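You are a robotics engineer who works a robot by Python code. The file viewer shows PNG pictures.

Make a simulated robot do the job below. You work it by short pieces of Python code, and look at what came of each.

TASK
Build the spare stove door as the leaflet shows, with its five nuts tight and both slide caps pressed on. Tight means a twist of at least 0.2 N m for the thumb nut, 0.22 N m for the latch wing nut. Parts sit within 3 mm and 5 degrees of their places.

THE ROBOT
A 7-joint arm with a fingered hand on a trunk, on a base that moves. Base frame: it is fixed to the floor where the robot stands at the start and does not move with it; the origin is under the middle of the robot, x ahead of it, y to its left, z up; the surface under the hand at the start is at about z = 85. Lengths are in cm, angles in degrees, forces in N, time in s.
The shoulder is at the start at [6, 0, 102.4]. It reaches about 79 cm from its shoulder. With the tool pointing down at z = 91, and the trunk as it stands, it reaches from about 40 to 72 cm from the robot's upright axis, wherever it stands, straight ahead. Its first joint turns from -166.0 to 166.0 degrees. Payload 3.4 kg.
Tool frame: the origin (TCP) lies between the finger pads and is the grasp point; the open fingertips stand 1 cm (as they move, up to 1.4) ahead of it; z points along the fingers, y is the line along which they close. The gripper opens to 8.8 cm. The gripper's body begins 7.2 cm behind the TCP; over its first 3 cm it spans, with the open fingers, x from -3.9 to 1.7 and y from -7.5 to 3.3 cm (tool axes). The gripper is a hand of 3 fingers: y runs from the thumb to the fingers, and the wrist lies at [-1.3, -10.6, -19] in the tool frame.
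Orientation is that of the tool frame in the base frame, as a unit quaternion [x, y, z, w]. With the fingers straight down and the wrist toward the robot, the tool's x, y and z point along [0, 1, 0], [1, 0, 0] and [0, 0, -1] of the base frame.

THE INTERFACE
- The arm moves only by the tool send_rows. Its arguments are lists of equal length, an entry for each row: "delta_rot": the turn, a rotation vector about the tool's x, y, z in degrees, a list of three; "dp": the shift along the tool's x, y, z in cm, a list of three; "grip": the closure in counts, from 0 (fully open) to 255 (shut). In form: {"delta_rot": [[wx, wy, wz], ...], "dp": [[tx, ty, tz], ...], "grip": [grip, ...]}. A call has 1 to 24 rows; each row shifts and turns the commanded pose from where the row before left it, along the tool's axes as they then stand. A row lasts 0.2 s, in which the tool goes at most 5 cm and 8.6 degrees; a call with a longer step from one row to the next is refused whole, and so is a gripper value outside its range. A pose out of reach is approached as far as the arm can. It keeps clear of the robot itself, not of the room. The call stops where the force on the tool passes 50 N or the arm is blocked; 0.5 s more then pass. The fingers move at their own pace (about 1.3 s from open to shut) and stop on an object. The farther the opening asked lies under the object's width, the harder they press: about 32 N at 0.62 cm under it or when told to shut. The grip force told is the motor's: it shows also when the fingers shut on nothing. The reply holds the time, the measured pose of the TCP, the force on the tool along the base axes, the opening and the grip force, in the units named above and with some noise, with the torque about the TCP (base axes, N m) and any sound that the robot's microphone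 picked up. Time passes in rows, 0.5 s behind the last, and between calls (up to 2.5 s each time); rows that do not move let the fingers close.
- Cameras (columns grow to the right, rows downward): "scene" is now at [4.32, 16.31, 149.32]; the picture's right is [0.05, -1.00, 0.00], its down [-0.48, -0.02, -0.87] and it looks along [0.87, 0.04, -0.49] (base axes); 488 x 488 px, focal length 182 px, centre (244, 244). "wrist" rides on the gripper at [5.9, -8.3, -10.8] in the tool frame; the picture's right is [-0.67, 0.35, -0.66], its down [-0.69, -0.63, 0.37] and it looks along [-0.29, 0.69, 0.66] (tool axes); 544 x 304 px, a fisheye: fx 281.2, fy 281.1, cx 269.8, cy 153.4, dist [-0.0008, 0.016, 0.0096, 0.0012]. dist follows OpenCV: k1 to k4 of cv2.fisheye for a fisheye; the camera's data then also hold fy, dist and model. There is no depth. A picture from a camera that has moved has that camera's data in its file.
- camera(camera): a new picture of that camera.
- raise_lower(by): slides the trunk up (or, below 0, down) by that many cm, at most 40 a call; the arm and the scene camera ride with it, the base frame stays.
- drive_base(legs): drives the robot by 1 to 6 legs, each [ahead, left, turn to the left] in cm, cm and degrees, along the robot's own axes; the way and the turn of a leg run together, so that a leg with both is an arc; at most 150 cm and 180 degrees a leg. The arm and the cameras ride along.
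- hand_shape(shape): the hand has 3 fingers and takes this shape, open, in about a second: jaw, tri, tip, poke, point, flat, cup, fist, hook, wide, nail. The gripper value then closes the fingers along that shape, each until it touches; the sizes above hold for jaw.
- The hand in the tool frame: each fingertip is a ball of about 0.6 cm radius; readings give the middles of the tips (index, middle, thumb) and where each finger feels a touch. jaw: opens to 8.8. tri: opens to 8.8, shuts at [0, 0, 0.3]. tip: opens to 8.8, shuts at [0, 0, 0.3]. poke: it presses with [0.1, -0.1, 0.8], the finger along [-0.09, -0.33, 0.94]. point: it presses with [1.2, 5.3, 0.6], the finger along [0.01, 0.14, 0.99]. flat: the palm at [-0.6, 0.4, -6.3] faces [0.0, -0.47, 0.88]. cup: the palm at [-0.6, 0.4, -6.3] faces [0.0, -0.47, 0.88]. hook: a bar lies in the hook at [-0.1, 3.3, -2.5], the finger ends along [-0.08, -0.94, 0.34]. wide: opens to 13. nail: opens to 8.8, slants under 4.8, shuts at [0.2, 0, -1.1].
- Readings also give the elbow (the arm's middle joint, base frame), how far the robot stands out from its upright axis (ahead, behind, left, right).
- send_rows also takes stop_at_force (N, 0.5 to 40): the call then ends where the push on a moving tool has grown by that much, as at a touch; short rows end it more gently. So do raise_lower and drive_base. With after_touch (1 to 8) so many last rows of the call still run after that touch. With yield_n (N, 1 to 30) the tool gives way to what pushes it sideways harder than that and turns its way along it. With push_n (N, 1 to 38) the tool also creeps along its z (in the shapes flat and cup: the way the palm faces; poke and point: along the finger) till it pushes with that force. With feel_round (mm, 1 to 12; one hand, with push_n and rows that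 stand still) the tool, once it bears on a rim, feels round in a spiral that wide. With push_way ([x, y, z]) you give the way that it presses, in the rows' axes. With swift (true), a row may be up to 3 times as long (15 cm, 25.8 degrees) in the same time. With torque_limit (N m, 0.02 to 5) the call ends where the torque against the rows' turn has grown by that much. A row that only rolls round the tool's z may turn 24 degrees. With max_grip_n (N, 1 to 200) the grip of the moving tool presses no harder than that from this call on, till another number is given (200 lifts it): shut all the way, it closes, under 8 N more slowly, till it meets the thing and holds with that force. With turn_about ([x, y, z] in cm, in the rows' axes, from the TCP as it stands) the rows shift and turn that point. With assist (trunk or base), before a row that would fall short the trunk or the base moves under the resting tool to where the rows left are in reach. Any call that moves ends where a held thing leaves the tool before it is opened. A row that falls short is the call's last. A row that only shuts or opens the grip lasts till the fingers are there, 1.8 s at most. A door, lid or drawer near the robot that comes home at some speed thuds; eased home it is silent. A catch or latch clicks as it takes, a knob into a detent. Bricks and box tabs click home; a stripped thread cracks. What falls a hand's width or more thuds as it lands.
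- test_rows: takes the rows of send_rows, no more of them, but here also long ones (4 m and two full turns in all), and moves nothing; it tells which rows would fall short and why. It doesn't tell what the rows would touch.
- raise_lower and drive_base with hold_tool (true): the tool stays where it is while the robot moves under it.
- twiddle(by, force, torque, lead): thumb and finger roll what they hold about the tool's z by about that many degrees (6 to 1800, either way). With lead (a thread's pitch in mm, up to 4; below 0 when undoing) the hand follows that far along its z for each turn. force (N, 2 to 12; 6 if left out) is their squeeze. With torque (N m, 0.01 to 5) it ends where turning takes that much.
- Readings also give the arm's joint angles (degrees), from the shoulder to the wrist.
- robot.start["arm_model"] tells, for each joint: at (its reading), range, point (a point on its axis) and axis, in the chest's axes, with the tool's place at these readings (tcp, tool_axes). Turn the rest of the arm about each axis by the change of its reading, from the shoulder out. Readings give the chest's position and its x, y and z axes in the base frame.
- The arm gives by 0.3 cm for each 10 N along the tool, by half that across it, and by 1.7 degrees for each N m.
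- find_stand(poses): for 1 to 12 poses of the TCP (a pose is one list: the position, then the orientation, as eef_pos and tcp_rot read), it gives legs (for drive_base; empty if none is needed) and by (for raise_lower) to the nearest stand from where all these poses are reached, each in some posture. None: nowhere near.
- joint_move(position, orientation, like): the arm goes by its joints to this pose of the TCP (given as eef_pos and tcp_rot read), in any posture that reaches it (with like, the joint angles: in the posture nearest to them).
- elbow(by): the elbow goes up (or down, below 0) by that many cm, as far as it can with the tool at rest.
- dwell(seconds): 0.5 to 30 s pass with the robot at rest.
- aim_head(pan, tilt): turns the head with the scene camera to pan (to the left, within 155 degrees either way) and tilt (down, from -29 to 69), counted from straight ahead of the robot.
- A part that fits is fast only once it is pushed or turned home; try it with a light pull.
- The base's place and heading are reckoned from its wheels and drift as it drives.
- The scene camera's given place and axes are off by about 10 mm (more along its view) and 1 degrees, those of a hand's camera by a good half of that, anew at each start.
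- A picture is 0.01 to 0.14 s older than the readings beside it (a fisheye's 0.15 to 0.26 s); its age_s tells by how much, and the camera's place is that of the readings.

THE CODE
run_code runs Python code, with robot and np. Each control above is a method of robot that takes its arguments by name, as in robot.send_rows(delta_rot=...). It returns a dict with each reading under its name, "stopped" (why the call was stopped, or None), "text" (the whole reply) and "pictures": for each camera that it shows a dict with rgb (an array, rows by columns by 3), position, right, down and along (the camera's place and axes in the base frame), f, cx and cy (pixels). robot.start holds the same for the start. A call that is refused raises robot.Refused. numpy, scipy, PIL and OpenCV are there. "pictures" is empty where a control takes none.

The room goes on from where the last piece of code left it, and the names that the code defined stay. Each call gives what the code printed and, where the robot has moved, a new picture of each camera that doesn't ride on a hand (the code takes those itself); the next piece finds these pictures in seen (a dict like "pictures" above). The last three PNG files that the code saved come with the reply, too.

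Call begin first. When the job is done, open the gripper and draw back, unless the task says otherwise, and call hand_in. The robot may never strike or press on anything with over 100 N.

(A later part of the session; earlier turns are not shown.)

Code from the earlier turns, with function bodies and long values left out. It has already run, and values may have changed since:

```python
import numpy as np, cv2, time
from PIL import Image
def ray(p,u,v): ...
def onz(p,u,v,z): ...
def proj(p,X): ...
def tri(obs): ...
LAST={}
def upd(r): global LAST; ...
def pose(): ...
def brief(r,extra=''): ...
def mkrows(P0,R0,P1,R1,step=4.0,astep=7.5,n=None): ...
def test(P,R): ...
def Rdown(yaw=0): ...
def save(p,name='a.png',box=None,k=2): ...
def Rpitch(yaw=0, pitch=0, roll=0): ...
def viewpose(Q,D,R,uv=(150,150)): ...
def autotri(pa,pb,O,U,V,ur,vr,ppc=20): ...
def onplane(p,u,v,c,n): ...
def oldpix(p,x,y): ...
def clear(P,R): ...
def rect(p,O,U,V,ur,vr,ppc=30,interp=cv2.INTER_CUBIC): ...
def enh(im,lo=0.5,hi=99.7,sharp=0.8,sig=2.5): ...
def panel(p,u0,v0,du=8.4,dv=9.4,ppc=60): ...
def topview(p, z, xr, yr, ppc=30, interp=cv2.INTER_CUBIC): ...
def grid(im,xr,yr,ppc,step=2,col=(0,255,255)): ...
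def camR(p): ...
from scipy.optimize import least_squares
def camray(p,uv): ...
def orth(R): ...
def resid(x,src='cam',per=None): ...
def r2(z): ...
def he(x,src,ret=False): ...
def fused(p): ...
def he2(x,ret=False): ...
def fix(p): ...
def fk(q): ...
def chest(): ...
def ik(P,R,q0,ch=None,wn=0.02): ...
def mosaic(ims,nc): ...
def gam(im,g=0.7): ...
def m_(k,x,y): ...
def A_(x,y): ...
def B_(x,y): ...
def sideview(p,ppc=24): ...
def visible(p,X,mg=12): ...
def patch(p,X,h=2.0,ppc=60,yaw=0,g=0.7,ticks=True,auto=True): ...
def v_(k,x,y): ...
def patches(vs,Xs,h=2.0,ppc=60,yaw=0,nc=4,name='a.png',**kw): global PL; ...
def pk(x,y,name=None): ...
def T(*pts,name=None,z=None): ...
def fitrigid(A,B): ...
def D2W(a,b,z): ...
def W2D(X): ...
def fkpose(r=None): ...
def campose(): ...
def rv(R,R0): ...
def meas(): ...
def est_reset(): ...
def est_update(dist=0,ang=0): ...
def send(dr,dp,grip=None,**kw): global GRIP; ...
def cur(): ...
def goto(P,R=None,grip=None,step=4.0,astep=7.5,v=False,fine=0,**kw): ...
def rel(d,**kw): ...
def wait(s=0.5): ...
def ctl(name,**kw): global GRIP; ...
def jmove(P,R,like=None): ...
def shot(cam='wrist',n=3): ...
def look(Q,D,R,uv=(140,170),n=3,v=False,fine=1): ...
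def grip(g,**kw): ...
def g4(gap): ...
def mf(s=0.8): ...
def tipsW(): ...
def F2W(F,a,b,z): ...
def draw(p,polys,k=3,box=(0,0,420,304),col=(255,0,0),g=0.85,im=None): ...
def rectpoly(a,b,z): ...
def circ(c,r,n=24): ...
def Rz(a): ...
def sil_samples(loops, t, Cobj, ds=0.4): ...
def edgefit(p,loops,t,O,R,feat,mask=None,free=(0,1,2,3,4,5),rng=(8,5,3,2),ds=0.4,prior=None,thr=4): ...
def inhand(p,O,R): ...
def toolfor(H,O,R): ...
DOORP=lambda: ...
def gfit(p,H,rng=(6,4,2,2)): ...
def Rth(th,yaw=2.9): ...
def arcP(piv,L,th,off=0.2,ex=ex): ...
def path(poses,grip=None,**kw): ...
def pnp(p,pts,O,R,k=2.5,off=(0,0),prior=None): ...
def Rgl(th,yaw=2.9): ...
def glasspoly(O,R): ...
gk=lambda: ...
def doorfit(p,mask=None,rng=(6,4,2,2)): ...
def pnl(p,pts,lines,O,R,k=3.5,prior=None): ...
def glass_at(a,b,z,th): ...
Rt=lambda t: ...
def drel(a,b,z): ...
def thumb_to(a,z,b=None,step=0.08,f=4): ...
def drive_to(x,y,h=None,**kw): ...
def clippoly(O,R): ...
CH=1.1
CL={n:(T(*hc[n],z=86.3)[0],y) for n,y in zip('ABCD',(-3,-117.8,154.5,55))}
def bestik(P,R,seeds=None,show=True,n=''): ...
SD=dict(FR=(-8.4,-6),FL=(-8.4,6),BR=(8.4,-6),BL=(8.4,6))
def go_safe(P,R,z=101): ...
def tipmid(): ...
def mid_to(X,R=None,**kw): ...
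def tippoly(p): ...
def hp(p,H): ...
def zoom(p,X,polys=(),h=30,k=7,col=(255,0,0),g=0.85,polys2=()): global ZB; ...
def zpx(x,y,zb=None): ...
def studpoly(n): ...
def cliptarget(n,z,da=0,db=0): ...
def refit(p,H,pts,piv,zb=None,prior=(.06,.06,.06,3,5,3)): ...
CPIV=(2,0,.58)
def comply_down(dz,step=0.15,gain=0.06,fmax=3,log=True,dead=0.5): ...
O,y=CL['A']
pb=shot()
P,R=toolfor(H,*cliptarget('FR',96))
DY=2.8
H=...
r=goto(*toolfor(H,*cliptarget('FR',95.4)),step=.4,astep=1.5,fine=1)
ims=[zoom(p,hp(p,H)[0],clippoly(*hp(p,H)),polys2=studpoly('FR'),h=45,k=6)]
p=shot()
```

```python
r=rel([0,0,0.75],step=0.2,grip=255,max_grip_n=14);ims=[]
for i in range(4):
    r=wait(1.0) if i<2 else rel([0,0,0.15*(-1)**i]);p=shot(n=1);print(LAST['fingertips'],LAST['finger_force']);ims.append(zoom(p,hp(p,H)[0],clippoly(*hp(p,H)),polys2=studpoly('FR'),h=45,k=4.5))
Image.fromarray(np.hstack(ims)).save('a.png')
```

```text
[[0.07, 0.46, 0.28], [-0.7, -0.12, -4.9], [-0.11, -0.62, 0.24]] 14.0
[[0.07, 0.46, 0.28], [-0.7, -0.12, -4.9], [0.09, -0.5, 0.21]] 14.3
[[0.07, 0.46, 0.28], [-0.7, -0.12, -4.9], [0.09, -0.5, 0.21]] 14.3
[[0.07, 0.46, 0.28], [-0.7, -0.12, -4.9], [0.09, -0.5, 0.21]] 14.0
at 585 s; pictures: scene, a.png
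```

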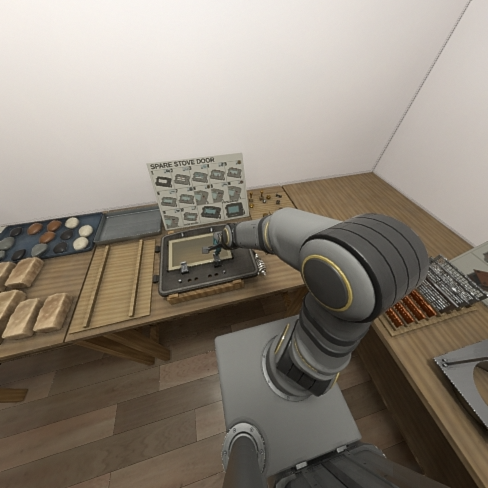

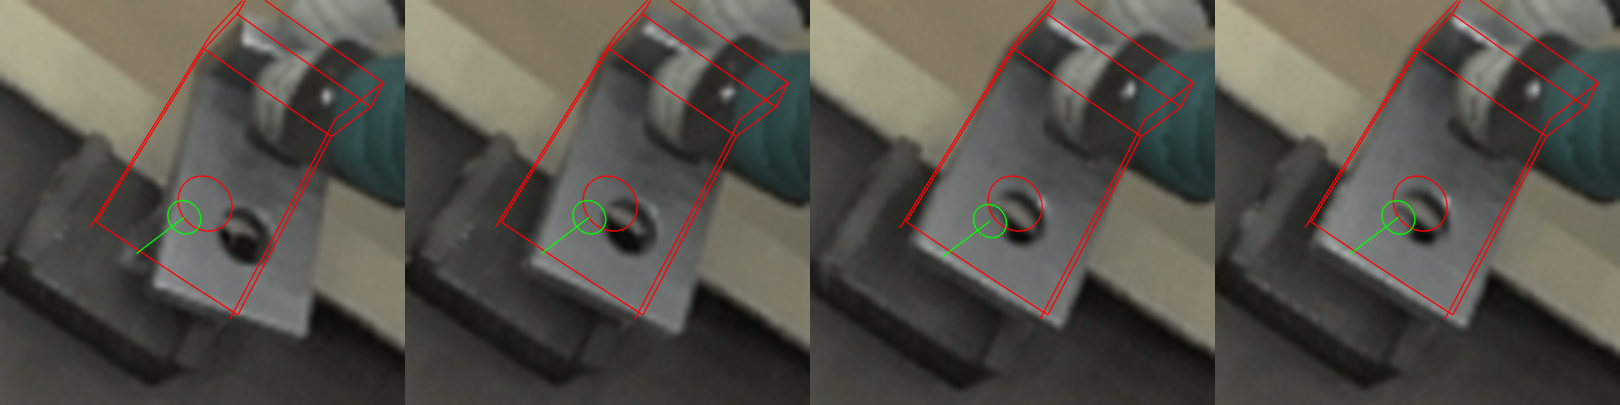

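```python
ims=[]
for i in range(3):
    r=wait(1.0);p=shot(n=2);print(LAST['fingertips'],LAST['finger_force']);ims.append(zoom(p,hp(p,H)[0],h=45,k=6))
Image.fromarray(np.hstack(ims[::-1])).save('a.png')
```

```text
[[0.07, 0.46, 0.28], [-0.7, -0.12, -4.9], [0.09, -0.5, 0.21]] 14.3
[[0.07, 0.46, 0.28], [-0.7, -0.12, -4.9], [0.09, -0.5, 0.21]] 14.2
[[0.07, 0.46, 0.28], [-0.7, -0.12, -4.9], [0.09, -0.5, 0.21]] 13.9
at 588 s; pictures: scene, a.png
```

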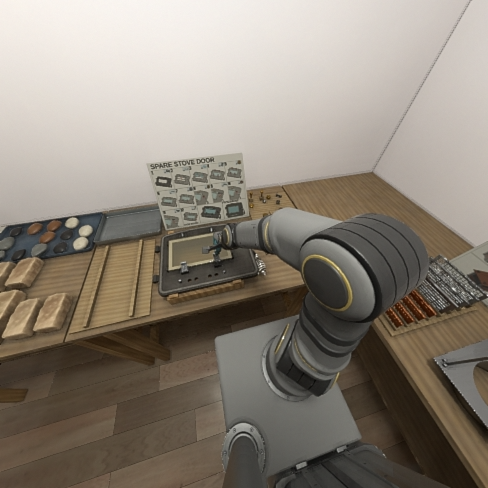

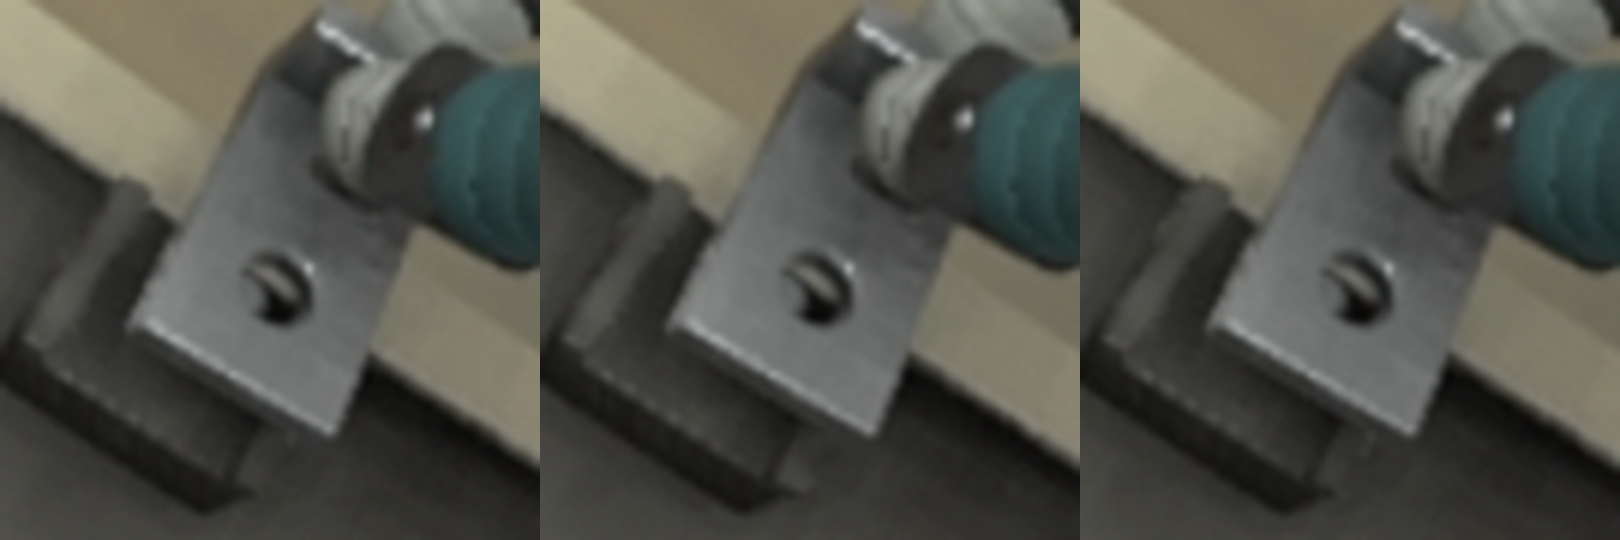

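```python
H=refit(p,H,[((-1,1,0),(131,322)),((-1,-1,0),(334,434)),((0,0,0),(277,289)),((1.8,1,0),(262,76)),((2.2,1,CH),(329,4))],(2,0,.8),prior=(.08,.08,.08,4,6,8))
print('stud seen',W2D(onz(p,*zpx(250,303),94.73)),'hole',W2D(hp(p,H)[0]),rv(hp(p,H)[1],Rz(DY)))
r=goto(*toolfor(H,*cliptarget('FR',95.25)),step=.3,astep=1.5);wait(.5);p=shot();ims=[zoom(p,hp(p,H)[0],clippoly(*hp(p,H)),polys2=studpoly('FR'),h=45,k=6)]
f=comply_down(0.7,fmax=1.2,step=.23);p=shot()
Image.fromarray(np.hstack(ims+[zoom(p,hp(p,H)[0],h=45,k=6),zoom(p,hp(p,H)[0],clippoly(*hp(p,H)),polys2=studpoly('FR'),h=45,k=6)])).save('a.png')
```

```text
refit [-0.12 -0.01 -0.02  1.31  0.09  3.67] res [ 0.8  0.1 -0.8  0.1  0.1 -0.2  0.3  0.4 -0.4 -0.5]
stud seen [-8.48 -6.11 94.73] hole [-8.51 -6.15 95.4 ] [1.226 0.136 3.761]
[63.63 28.27 96.4 ] [ 0.05  0.08 -0.85]
[63.62 28.26 96.18] [-0.04  0.57 -0.2 ]
[63.61 28.29 95.97] [-0.03 -0.18 -0.42]
[63.62 28.28 95.73] [ 0.73 -0.06  0.1 ]
at 594 s; pictures: scene, a.png
```

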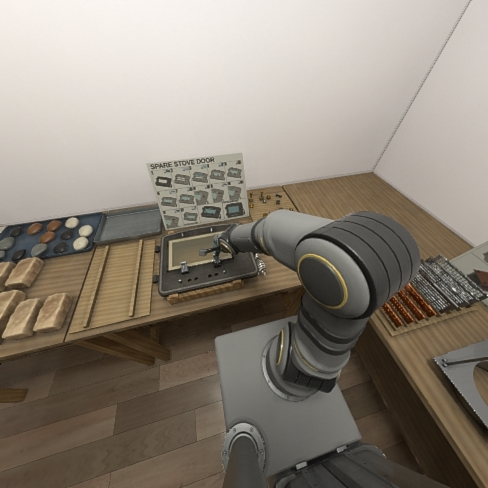

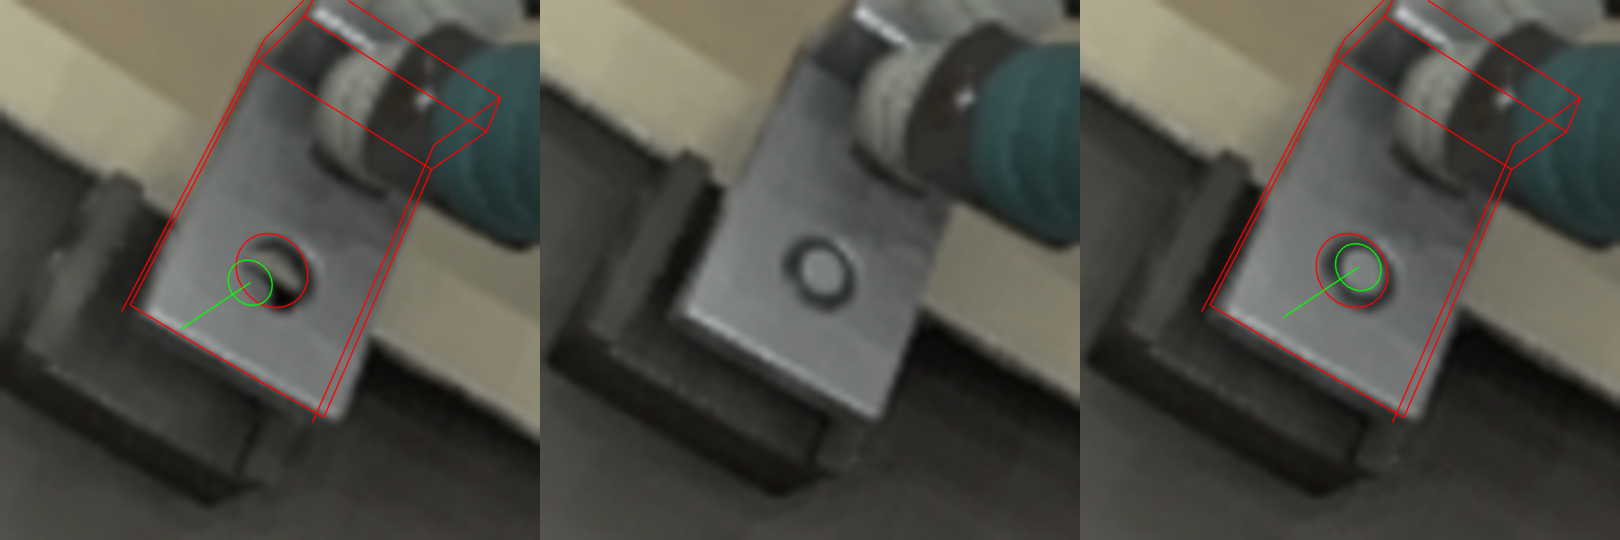

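```python
f=comply_down(1.25,fmax=1.2,step=.2);p=shot();print(LAST.get('touch'),W2D(hp(p,H)[0]))
Image.fromarray(np.hstack([zoom(p,hp(p,H)[0],h=45,k=6),zoom(p,hp(p,H)[0],clippoly(*hp(p,H)),polys2=studpoly('FR')+clippoly(*cliptarget('FR',93.08))[:1],h=45,k=6)])).save('a.png')
```

```text
[63.67 28.28 95.7 ] [ 0.25  0.16 -0.17]
[63.66 28.27 95.51] [ 0.01  0.48 -0.72]
[63.66 28.28 95.31] [ 0.35 -0.02 -0.3 ]
[63.66 28.28 95.12] [-0.02  0.19 -0.44]
[63.66 28.29 94.92] [ 0.11  0.23 -0.38]
[63.66 28.28 94.73] [ 0.18  0.07 -0.64]
[63.66 28.28 94.53] [-0.41 -0.04  0.  ]
[[0.05, 0.14, 0.25], None, [0.13, -0.25, 0.23]] [-8.37 -6.   93.28]
at 601 s; pictures: scene, a.png
```

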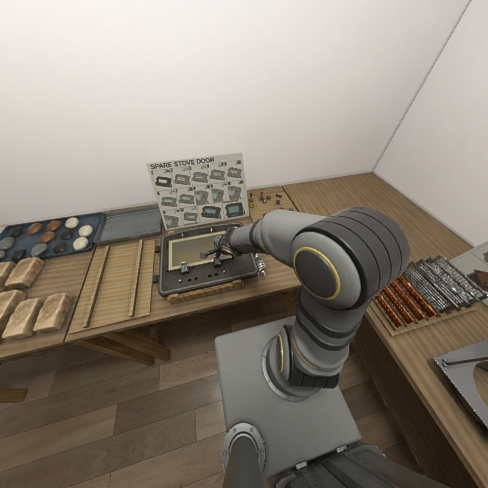

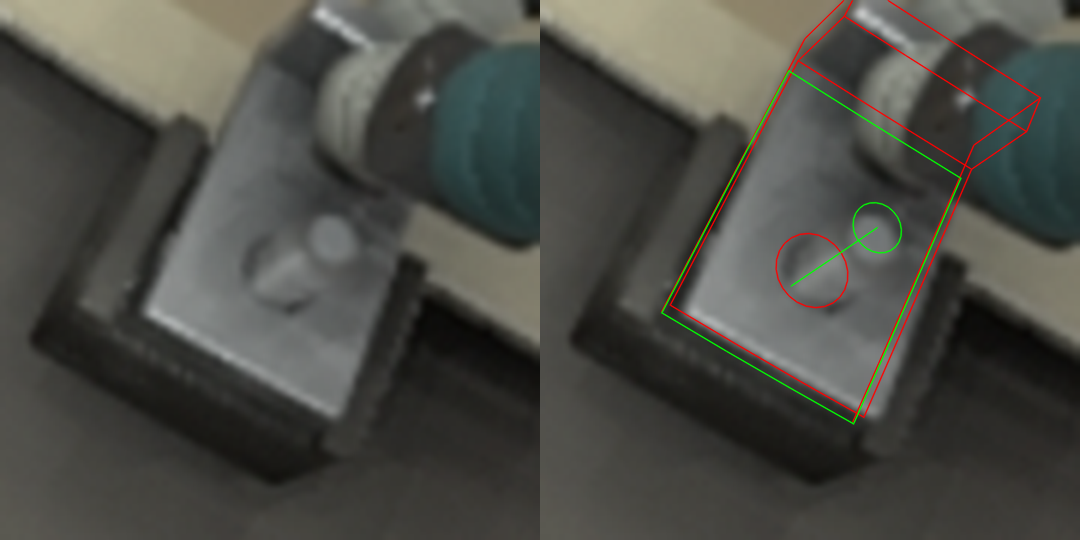

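```python
f=comply_down(0.45,fmax=1.0,step=.12)
r=grip(226);r=wait(.5);brief(r);r=rel([0.1,0,3.5],step=.5,stop_at_force=4);wait(.5);pb=shot()
X,R=cliptarget('FR',93.08)
Image.fromarray(np.hstack([zoom(pb,X,h=45,k=6),zoom(pb,X,clippoly(X,R),polys2=studpoly('FR'),h=45,k=6)])).save('a.png')
```

```text
[63.66 28.28 94.45] [-0.13 -0.11 -0.26]
[63.67 28.27 94.34] [ 0.17 -0.36  2.62]
 eef_pos=[63.75, 28.3, 94.35] tcp_rot=[0.698, 0.706, 0.078, -0.09] ft_force=[2.5, -0.2, 0.3] torque=[0.02, 0.02, 0.01] finger_gap=0.95 finger_force=0.0   mean force: [0.78, 0.2, 0.13] | touch: [-, -, [0.06, -2.02, -0.29]]
at 607 s; pictures: scene, a.png
```

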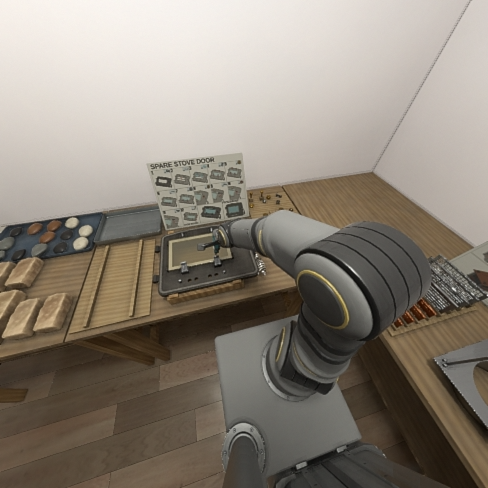

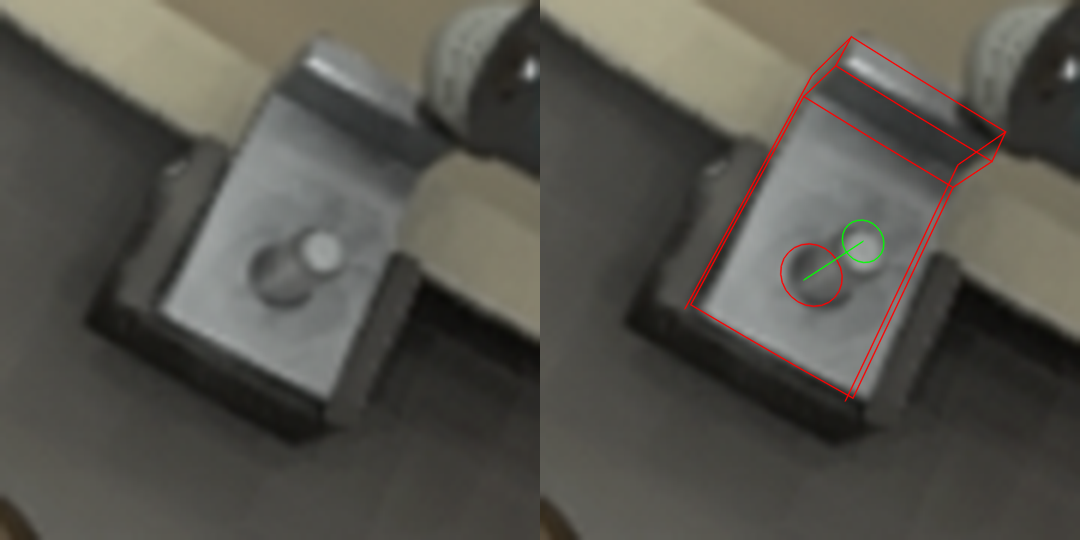

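```python
r=goto(cur()[0]+[0,0,5]);r=goto([70,10,103],Rdown(-10))
r=drive_to(29.3,12.9)
def plain(P,R):
    q=bestik(P,R,seeds=[[0,30,0,90,0,40,0],[0,30,0,90,60,70,-100],[0,30,0,90,-60,70,100]],show=False);return jmove(P,R,q)
O,y=CL['C'];Xg=O+Rz(y)@[2,0,.8];Rg=Rdown(y-180)
r=plain(Xg+[-6,2,12],Rg);r=grip(205)
r=mid_to(Xg+[0,0,2.5],step=2,fine=1);wait(.5);pa=shot();print(LAST['joint angles'])
Image.fromarray(zoom(pa,O+Rz(y)@[1,0,.3],clippoly(O,Rz(y))+tippoly(pa),h=60,k=5)).save('a.png')
```

```text
base [29.11, 13.3, 2.8] None
jm eef_pos=[92.17, -6.03, 99.0] tcp_rot=[0.846, 0.533, 0.0, -0.002] ft_force=[-0.3, 0.5, 0.1] torque=[0.03, -0.03, 0.03] finger_gap=1.08 finger_force=0.0   
[15.9, 40.3, -9.1, 70.2, 2.8, 33.3, 5.6]
[18.6, 67.6, -8.2, 39.5, 3.8, 36.6, 6.9]
at 617 s; pictures: scene, a.png
```

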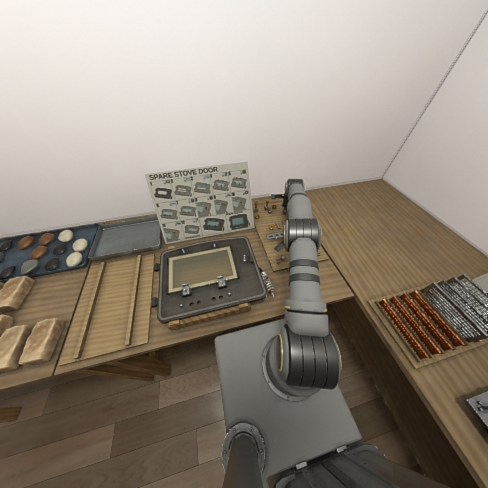

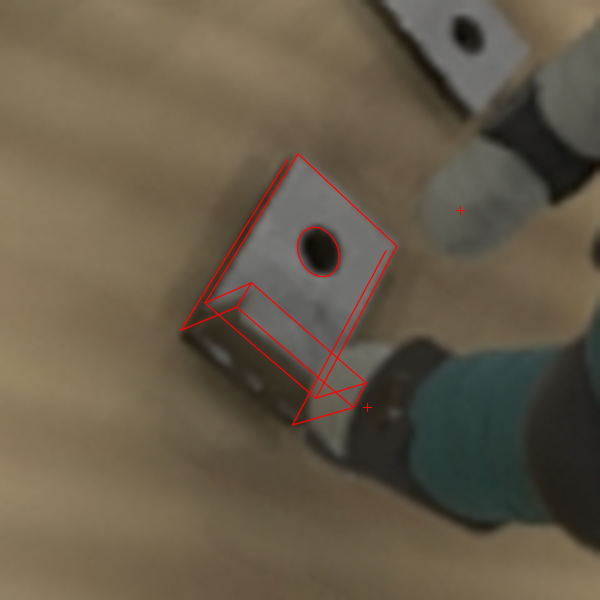

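```python
def close(F,pre=()):
    gs=list(pre)+[255];r=send([[0,0,0]]*len(gs),[[0,0,0]]*len(gs),gs,max_grip_n=F);r=wait(.8);brief(r);return r
def touchdown(dz,f=2,step=0.1):
    r=goto(cur()[0]+[0,0,-dz],step=step,stop_at_force=f);return r
r=mid_to(Xg,step=0.3,stop_at_force=2.5);wait(.5);pb=shot();H=inhand(pb,O,Rz(y))
r=close(9,[220,235,245]);r=rel([0,0,2],step=.5);wait(.5);pa=shot()
r=rel([-4,1,5],step=2)
SP=np.array([76.6,-3.6,86.3]);sy=-120
Ps,Rs=toolfor(H,SP+Rz(sy)@[-.6,0,0],Rz(sy));bestik(Ps,Rs)
r=go_safe(Ps+[0,0,7],Rs,z=94);r=goto(Ps+[0,0,1.0],step=1.5);wait(.5);pb=shot()
Image.fromarray(mosaic([zoom(p,hp(p,H)[0],clippoly(*hp(p,H))+tippoly(p),h=h,k=300/h) for p,h in((pa,50),(pb,100))],2)).save('a.png')
```

```text
eef_pos=[98.15, -7.87, 87.38] tcp_rot=[0.846, 0.533, 0.0, -0.002] ft_force=[-0.6, 0.6, 0.2] torque=[0.0, -0.03, 0.02] finger_gap=0.48 finger_force=8.7   mean force: [-0.05, -0.04, 0.14] | touch: [[0.25, 0.23, 0.36], -, [0.09, -0.24, 0.19]]
 [  43.   44.    3.   87.   40.   61. -121.] err 0.0 0.0 elbow [ 51.   0. 124.] wrist [ 72. -15. 106.]
at 631 s; pictures: scene, a.png
```

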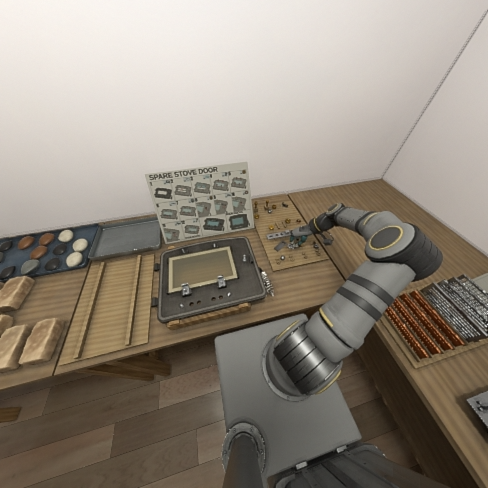

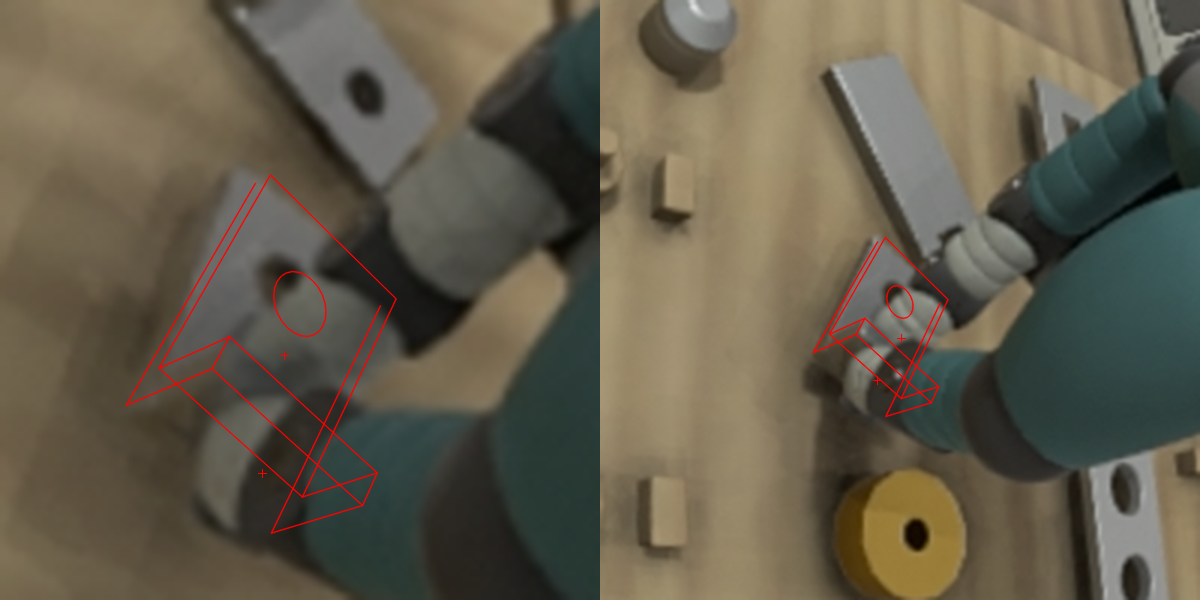

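```python
print(LAST['elbow'],LAST['joint angles'])
r=touchdown(1.2,f=1.8,step=.1);print(cur()[0]-Ps)
r=grip(205);r=rel([0,0,7],step=1.5)
O=SP+Rz(sy)@[-.6,0,0];y=sy
r=plain(O+[-2,-1,9],Rdown(y+90));r=grip(165)
r=mid_to(O+Rz(y)@[2,0,3],step=2,fine=1);wait(.5);pa=shot()
Image.fromarray(zoom(pa,O+Rz(y)@[1,0,.3],clippoly(O,Rz(y))[:0],h=45,k=7)).save('a.png')
```

```text
[45.97, -5.6, 122.47] [69.7, 50.6, 41.4, 87.7, 7.1, 54.5, -100.8]
goto eef_pos=[75.84, -4.78, 87.45] tcp_rot=[0.26, 0.966, -0.002, 0.001] ft_force=[0.3, 1.2, 1.2] torque=[0.03, 0.02, -0.01] finger_gap=0.56 finger_force=8.8 STOP: stopped in row 13: the force on the tool changed by as much as was asked; the commanded pose now lies on the row's line, as far along as the tool got touch: [[0.11, 0.24, 0.25], -, [0.08, -0.27, 0.09]] | joints allow a turn about the tool's z of: [90.0, -110.0] | stopped in row 13: the force on the tool changed by as much as was asked; the commanded pose now lies on the row's line, as far along as the tool got
[-0.12  -0.086 -0.069]
jm eef_pos=[74.87, -4.1, 95.36] tcp_rot=[0.866, 0.5, 0.002, -0.002] ft_force=[-0.2, -0.1, -0.3] torque=[-0.03, 0.01, 0.0] finger_gap=1.45 finger_force=0.0   
[40.4, 10.1, 14.3, 123.2, -29.5, 11.6, 32.7]
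at 644 s; pictures: scene, a.png
```

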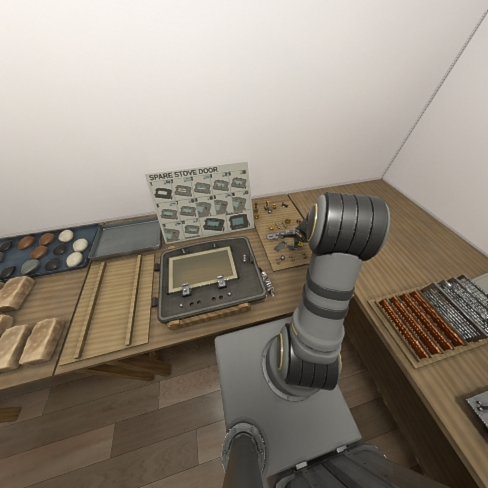

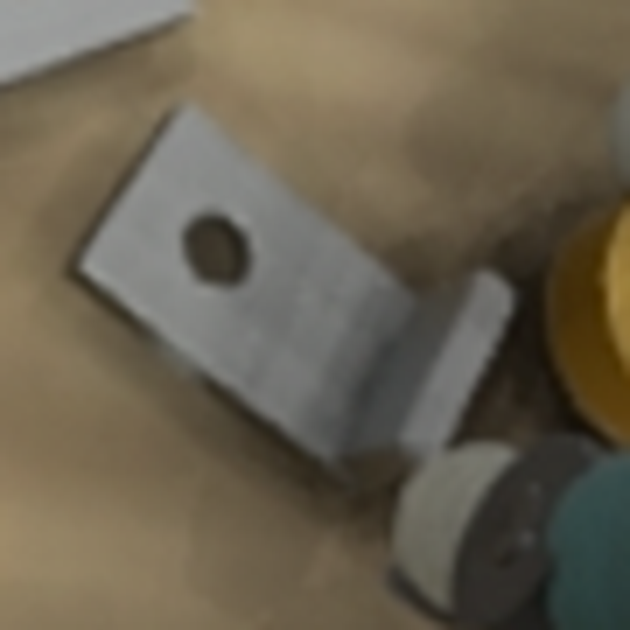

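```python
def planefit(p,O,y,pts,zb=None):
    X=np.array([a for a,b in pts],float);uv=np.array([zpx(*b,zb) for a,b in pts])
    s=least_squares(lambda x:(proj(p,O+[x[0],x[1],0]+X@Rz(y+x[2]).T)-uv).ravel(),np.zeros(3));print('planefit',s.x.round(2),s.fun.round(1));return O+[s.x[0],s.x[1],0],y+s.x[2]
O,y=planefit(pa,O,y,[((-1,1,0),(187,101)),((-1,-1,0),(79,263)),((0,0,0),(216,248)),((1.8,1,CH),(482,265)),((1.8,-1,CH),(399,437))])
def widthpick(O,y,F=11):
    Xg=O+Rz(y)@[2,0,.58];Rg=Rdown(y+90)
    mid_to(Xg+[0,0,1.6],Rg,fine=1,astep=3);mid_to(Xg,step=0.4,stop_at_force=2.5);wait(.5);pb=shot();H=inhand(pb,O,Rz(y))
    close(F);rel([0,0,2.5],step=0.6);wait(1);pc=shot();return H,pb,pc
H,pb,pc=widthpick(O,y)
Image.fromarray(mosaic([zoom(p,hp(p,H)[0]+Rz(y)@[1,0,.3],clippoly(*hp(p,H))+tippoly(p),h=50,k=5) for p in(pb,pc)],2)).save('a.png')
```

```text
planefit [ 0.02 -0.05  2.25] [ 0.1 -0.3  0.   0.3  0.6  0.4  0.  -0.6 -0.8  0.2]
 eef_pos=[76.14, -4.91, 87.16] tcp_rot=[0.855, 0.519, 0.0, -0.001] ft_force=[-0.1, 0.2, -0.5] torque=[-0.01, 0.02, 0.05] finger_gap=1.42 finger_force=11.1   mean force: [0.05, 0.04, 0.25] | touch: [[-0.01, 0.97, 0.31], -, [-0.03, -1.0, 0.22]]
at 653 s; pictures: scene, a.png
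```

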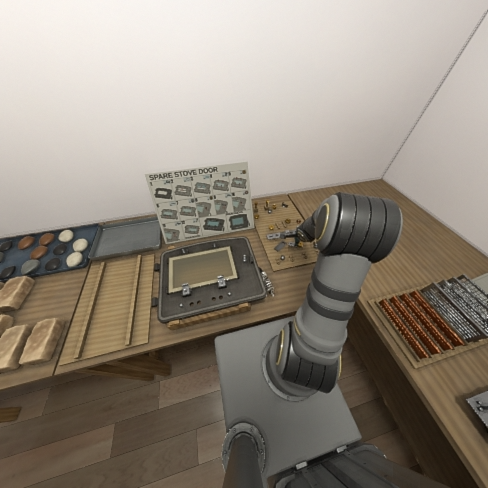

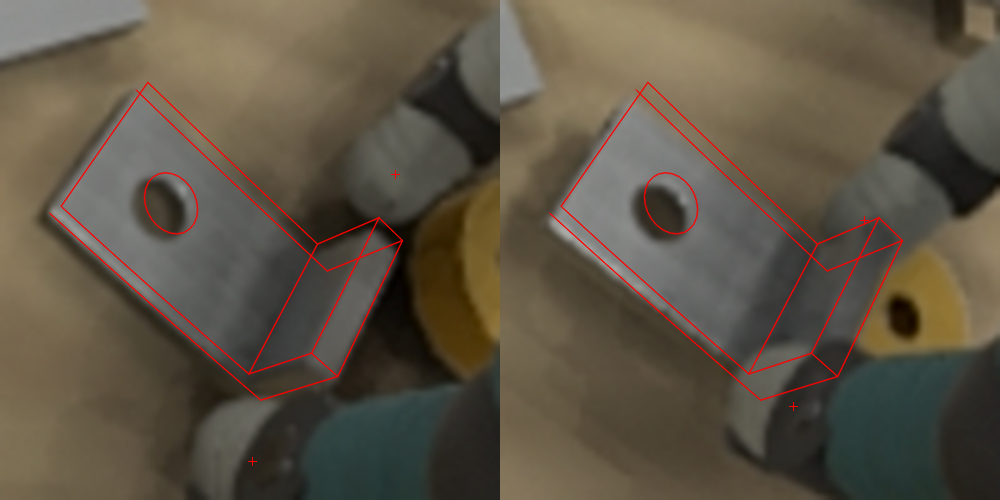

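```python
r=rel([0,0,12],step=2.5)
P,R=toolfor(H,*cliptarget('BL',101));print(test(P,R)[:200])
r=goto(D2W(3,-6,102),Rdown(-45),step=3);print(LAST['joint angles'],LAST['elbow'])
print(test(P,R)[:200])
r=goto(P,R,step=3);print(LAST['joint angles'],LAST['elbow'])
r=goto(*toolfor(H,*cliptarget('BL',97.3)),step=1.2,fine=2);wait(.7);p=shot();print(LAST['joint angles'],LAST['elbow'])
Image.fromarray(np.hstack([zoom(p,hp(p,H)[0],h=50,k=6),zoom(p,hp(p,H)[0],clippoly(*hp(p,H)),polys2=studpoly('BL'),h=50,k=6)])).save('a.png')
```

```text
every row is in reach
fingertips at the last pose, as now bent (base frame): [[76.0, 39.7, 101.6], [75.2, 41.2, 106.9], [75.8, 42.4, 101.8]]
[25.5, 22.5, 68.8, 108.9, -61.2, 75.5, 113.3] [46.63, 12.3, 131.52]
every row is in reach
fingertips at the last pose, as now bent (base frame): [[76.0, 39.8, 101.7], [75.1, 41.2, 106.9], [75.8, 42.5, 101.7]]
[-29.0, 58.0, 34.6, 40.0, -53.9, 115.3, 135.3] [53.87, 27.27, 119.17]
[-27.4, 58.5, 34.1, 46.5, -52.1, 110.2, 139.1] [54.68, 26.9, 118.99]
at 664 s; pictures: scene, a.png
```

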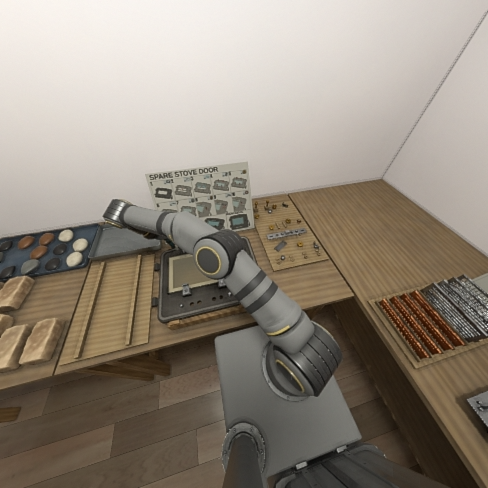

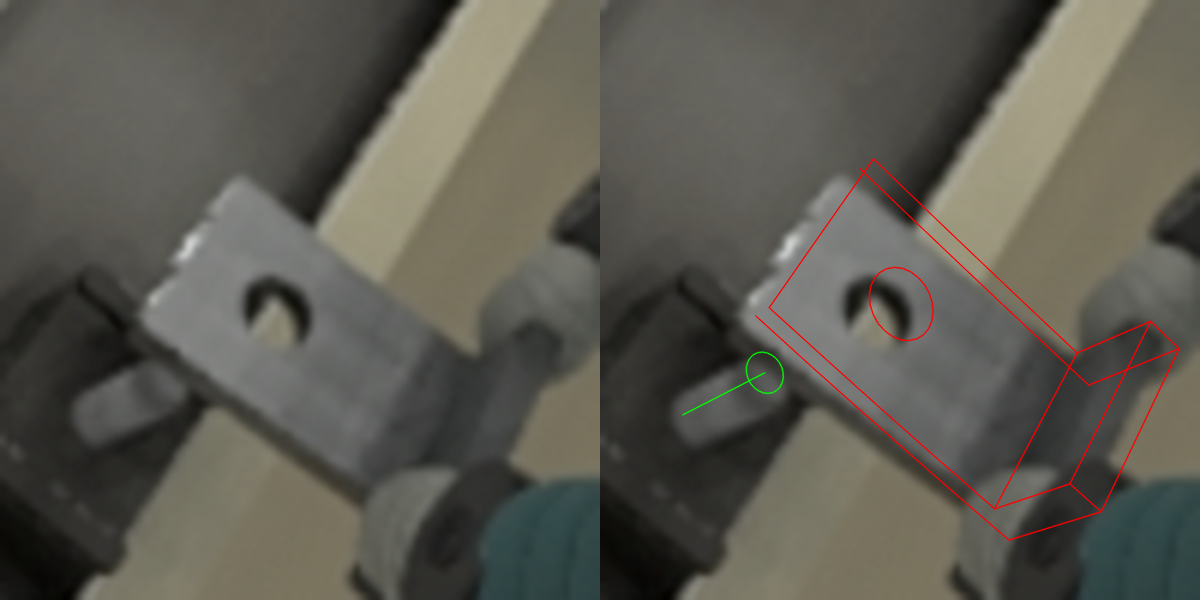

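```python
H=refit(p,H,[((-1,1,0),(242,175)),((-1,-1,0),(138,314)),((0,0,0),(277,313)),((1.8,1,0),(476,356)),((1.8,1,CH),(531,328))],CPIV,prior=(.1,.1,.1,3,6,3))
s_=W2D(onz(p,*zpx(160,378),94.73));print('stud seen',s_,rv(hp(p,H)[1],Rz(DY+180)))
da,db=(s_[:2]-SD['BL'])*0.8
P,R=toolfor(H,*cliptarget('BL',95.35,da,db));print(test(P,R)[:150])
r=goto(P,R,step=.5,astep=1.5,fine=1);wait(.5);p=shot();print(LAST['joint angles']);ims=[zoom(p,hp(p,H)[0],clippoly(*hp(p,H)),polys2=studpoly('BL'),h=45,k=6)]
f=comply_down(0.75,fmax=1.2,step=.19);p=shot()
Image.fromarray(np.hstack(ims+[zoom(p,hp(p,H)[0],h=45,k=6),zoom(p,hp(p,H)[0],clippoly(*hp(p,H)),polys2=studpoly('BL'),h=45,k=6)])).save('a.png')
```

```text
refit [-0.15 -0.16 -0.01  2.25 -7.56 -1.82] res [ 1.3 -0.3 -0.2  0.8  0.2  0.  -1.1  0.6 -0.1 -1.1]
stud seen [ 8.41  6.09 94.73] [-2.611  7.517 -1.84 ]
every row is in reach
fingertips at the last pose, as now bent (base frame): [[75.9, 39.7, 96.0], [74.3, 40.8, 101.1], [75.7, 42.4, 96.1]]
[-23.9, 51.3, 34.3, 64.2, -52.5, 97.6, 149.1]
[75.59 40.99 96.21] [ 0.01 -0.07  0.  ]
[75.62 41.   96.02] [-0.09 -0.4  -0.48]
[75.63 40.99 95.84] [-0.38  0.46  0.  ]
[75.63 40.97 95.67] [-0.18 -0.1   0.4 ]
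at 671 s; pictures: scene, a.png
```

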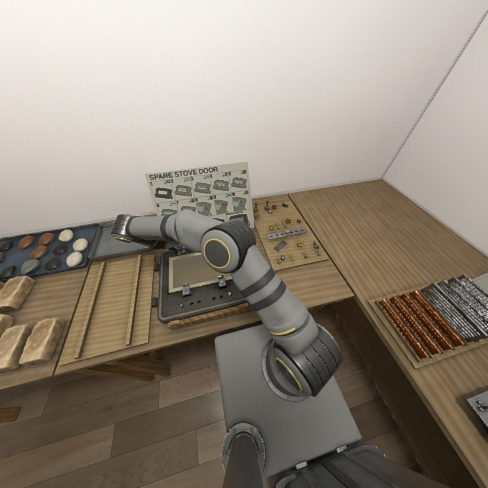

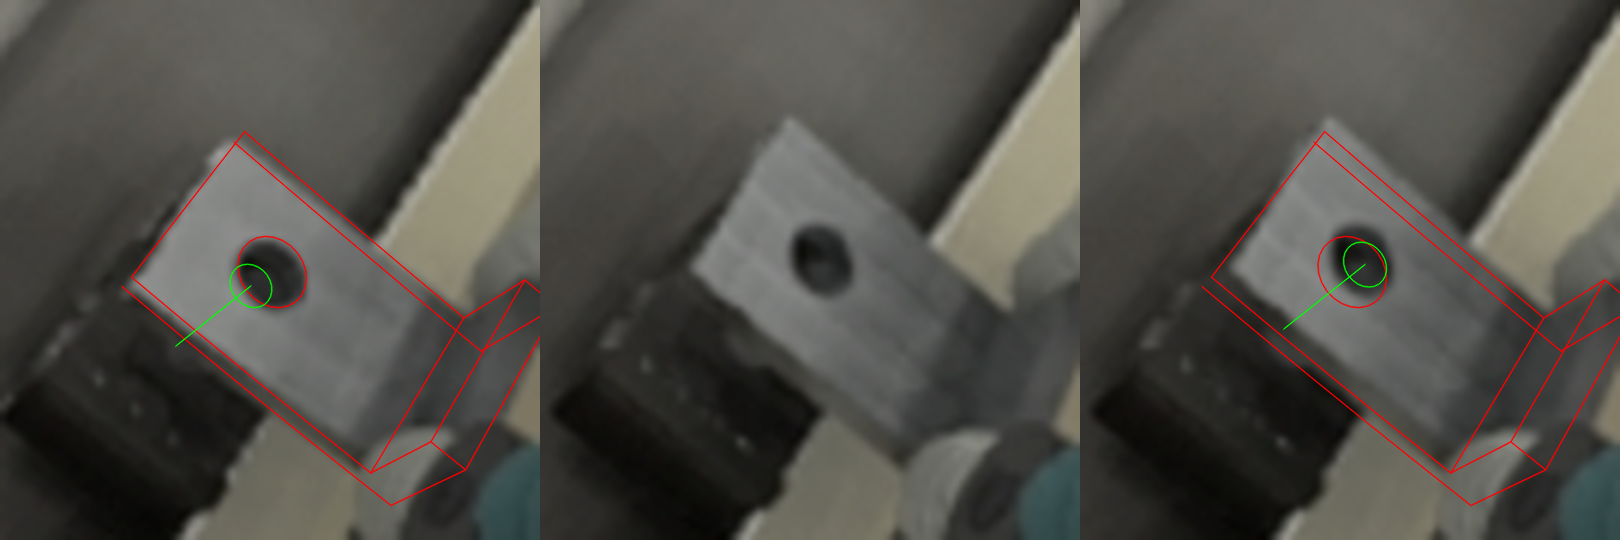

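```python
f=comply_down(0.75,fmax=1.5,step=.15,dead=.4);p=shot()
Image.fromarray(np.hstack([zoom(p,hp(p,H)[0],h=45,k=5,g=.6),zoom(p,hp(p,H)[0],clippoly(*hp(p,H)),polys2=studpoly('BL'),h=45,k=5)])).save('a.png')
```

```text
[75.63 40.96 95.48] [-0.36  0.09  0.17]
[75.63 40.96 95.34] [-0.37  0.04  0.44]
[75.63 40.95 95.19] [-0.17  0.04  0.79]
[75.63 40.96 95.04] [-0.53  0.46  0.02]
[75.6  40.97 94.9 ] [-1.43  0.03  0.92]
[75.53 40.97 94.89] [-0.01 -0.09  1.05]
at 678 s; pictures: scene, a.png
```

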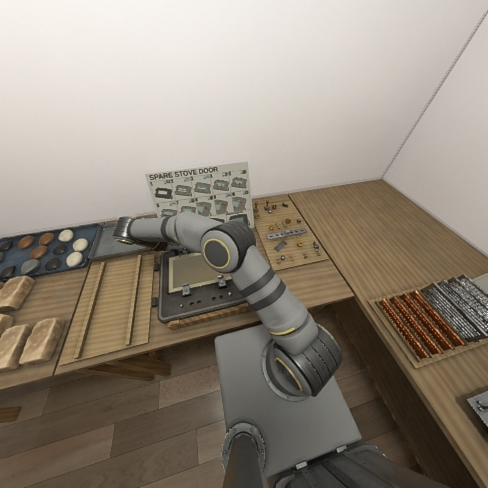

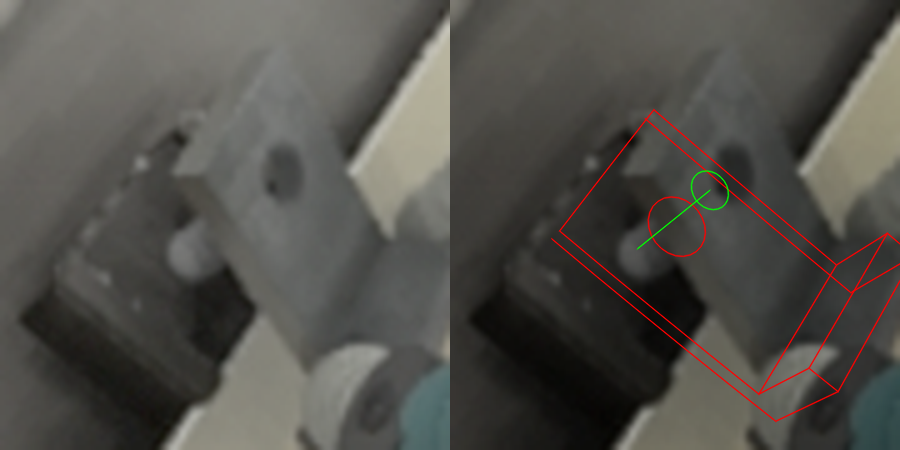

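```python
r=grip(255,max_grip_n=2.5);r=wait(1);brief(r);ims=[]
for i in range(3):
    r=rel([0,0,0.35],step=.12);r=wait(.7);p=shot();ims.append(zoom(p,hp(p,H)[0],clippoly(*hp(p,H)),polys2=studpoly('BL'),h=45,k=5,g=.65))
print(cur()[0],LAST['finger_force'])
Image.fromarray(np.hstack(ims)).save('a.png')
```

```text
eef_pos=[75.55, 40.93, 94.74] tcp_rot=[0.997, 0.041, 0.065, -0.021] ft_force=[-1.2, 0.0, 0.5] torque=[-0.03, -0.01, 0.01] finger_gap=1.32 finger_force=2.4   mean force: [-0.31, -0.2, 0.48] | touch: [[0.05, 1.03, 0.37], -, [0.01, -1.04, 0.31]]
[75.542 40.952 95.795] 2.5
at 684 s; pictures: scene, a.png
```

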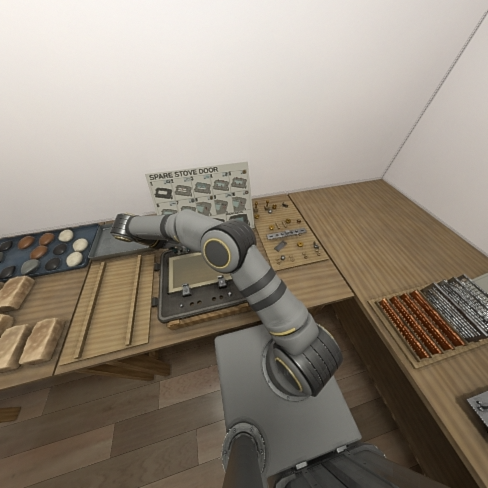

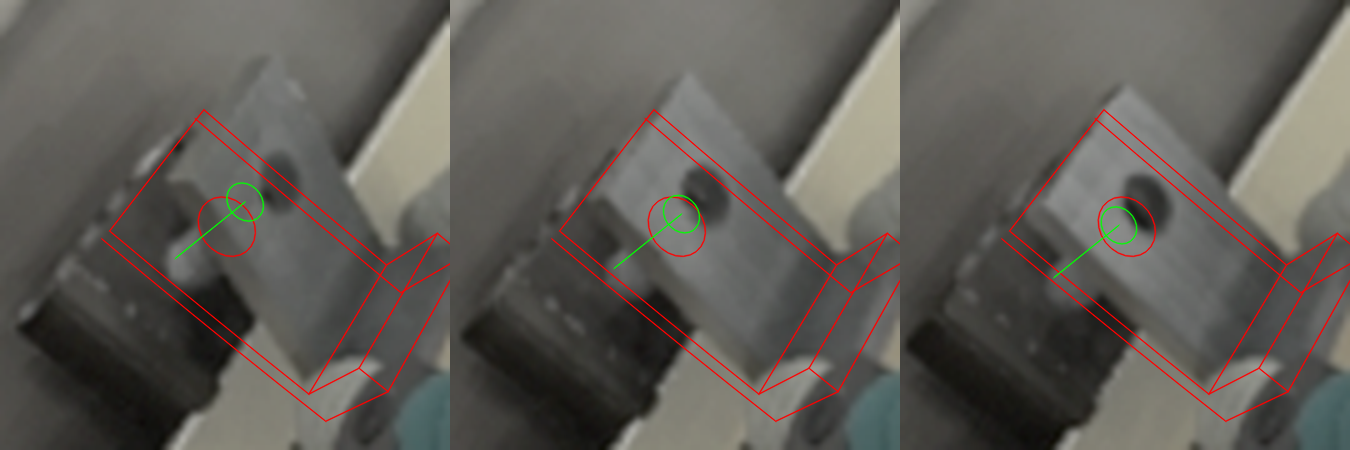

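```python
ims=[]
for i in range(3):
    r=wait(1.2);p=shot();ims.append(zoom(p,hp(p,H)[0],clippoly(*hp(p,H)) if i<2 else [],polys2=studpoly('BL') if i<2 else [],h=45,k=6,g=.65))
Image.fromarray(np.hstack(ims[::-1])).save('a.png')
```

```text
at 688 s; pictures: scene, a.png
```

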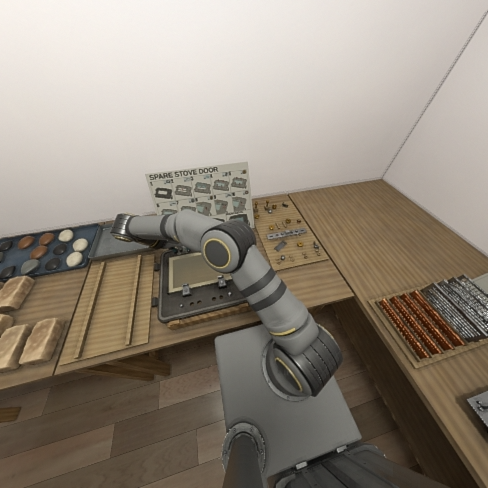

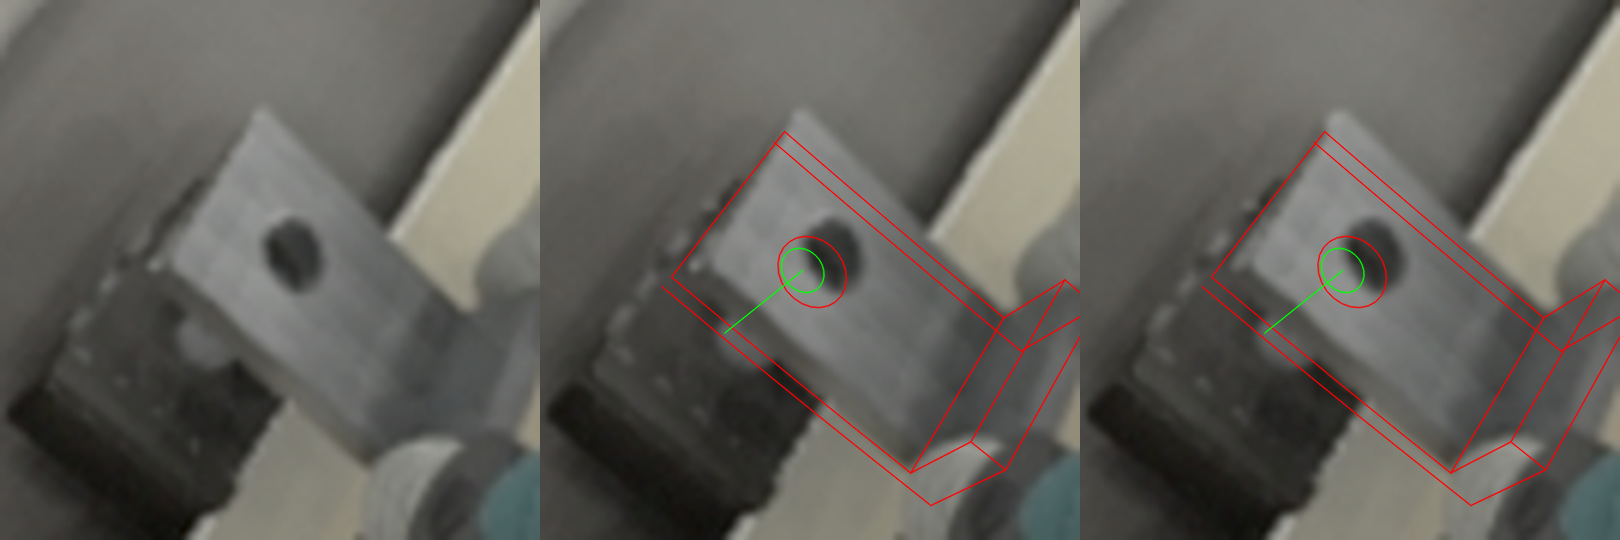

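```python
r=rel([0,0,0.3],step=.15);wait(.5);r=grip(255,max_grip_n=10);P0_=cur()[0]
V=[]
for d in([-2.2,-0.3,0.5],[-3.0,-2.5,3]):
    r=goto(P0_+d,step=.8,fine=1);wait(.6);V.append(shot())
a=zoom(V[0],hp(V[0],H)[0],h=45,k=6,g=.6);zbA=ZB
X=D2W(8.4,6,93.8);b=zoom(V[0],X,polys2=studpoly('BL'),h=27,k=10,g=.55);zbB=ZB;c=zoom(V[1],X,polys2=studpoly('BL'),h=27,k=10,g=.55);zbC=ZB
Image.fromarray(np.hstack([a,enh(b),enh(c)])).save('a.png');print(doorfit(V[1]))
```

```text
(array([69.611, 34.808, 92.4  ]), array([[ 0.999, -0.048,  0.   ],
       [ 0.048,  0.999,  0.   ],
       [ 0.   ,  0.   ,  1.   ]]), (145, np.float64(0.25)))
at 696 s; pictures: scene, a.png
```

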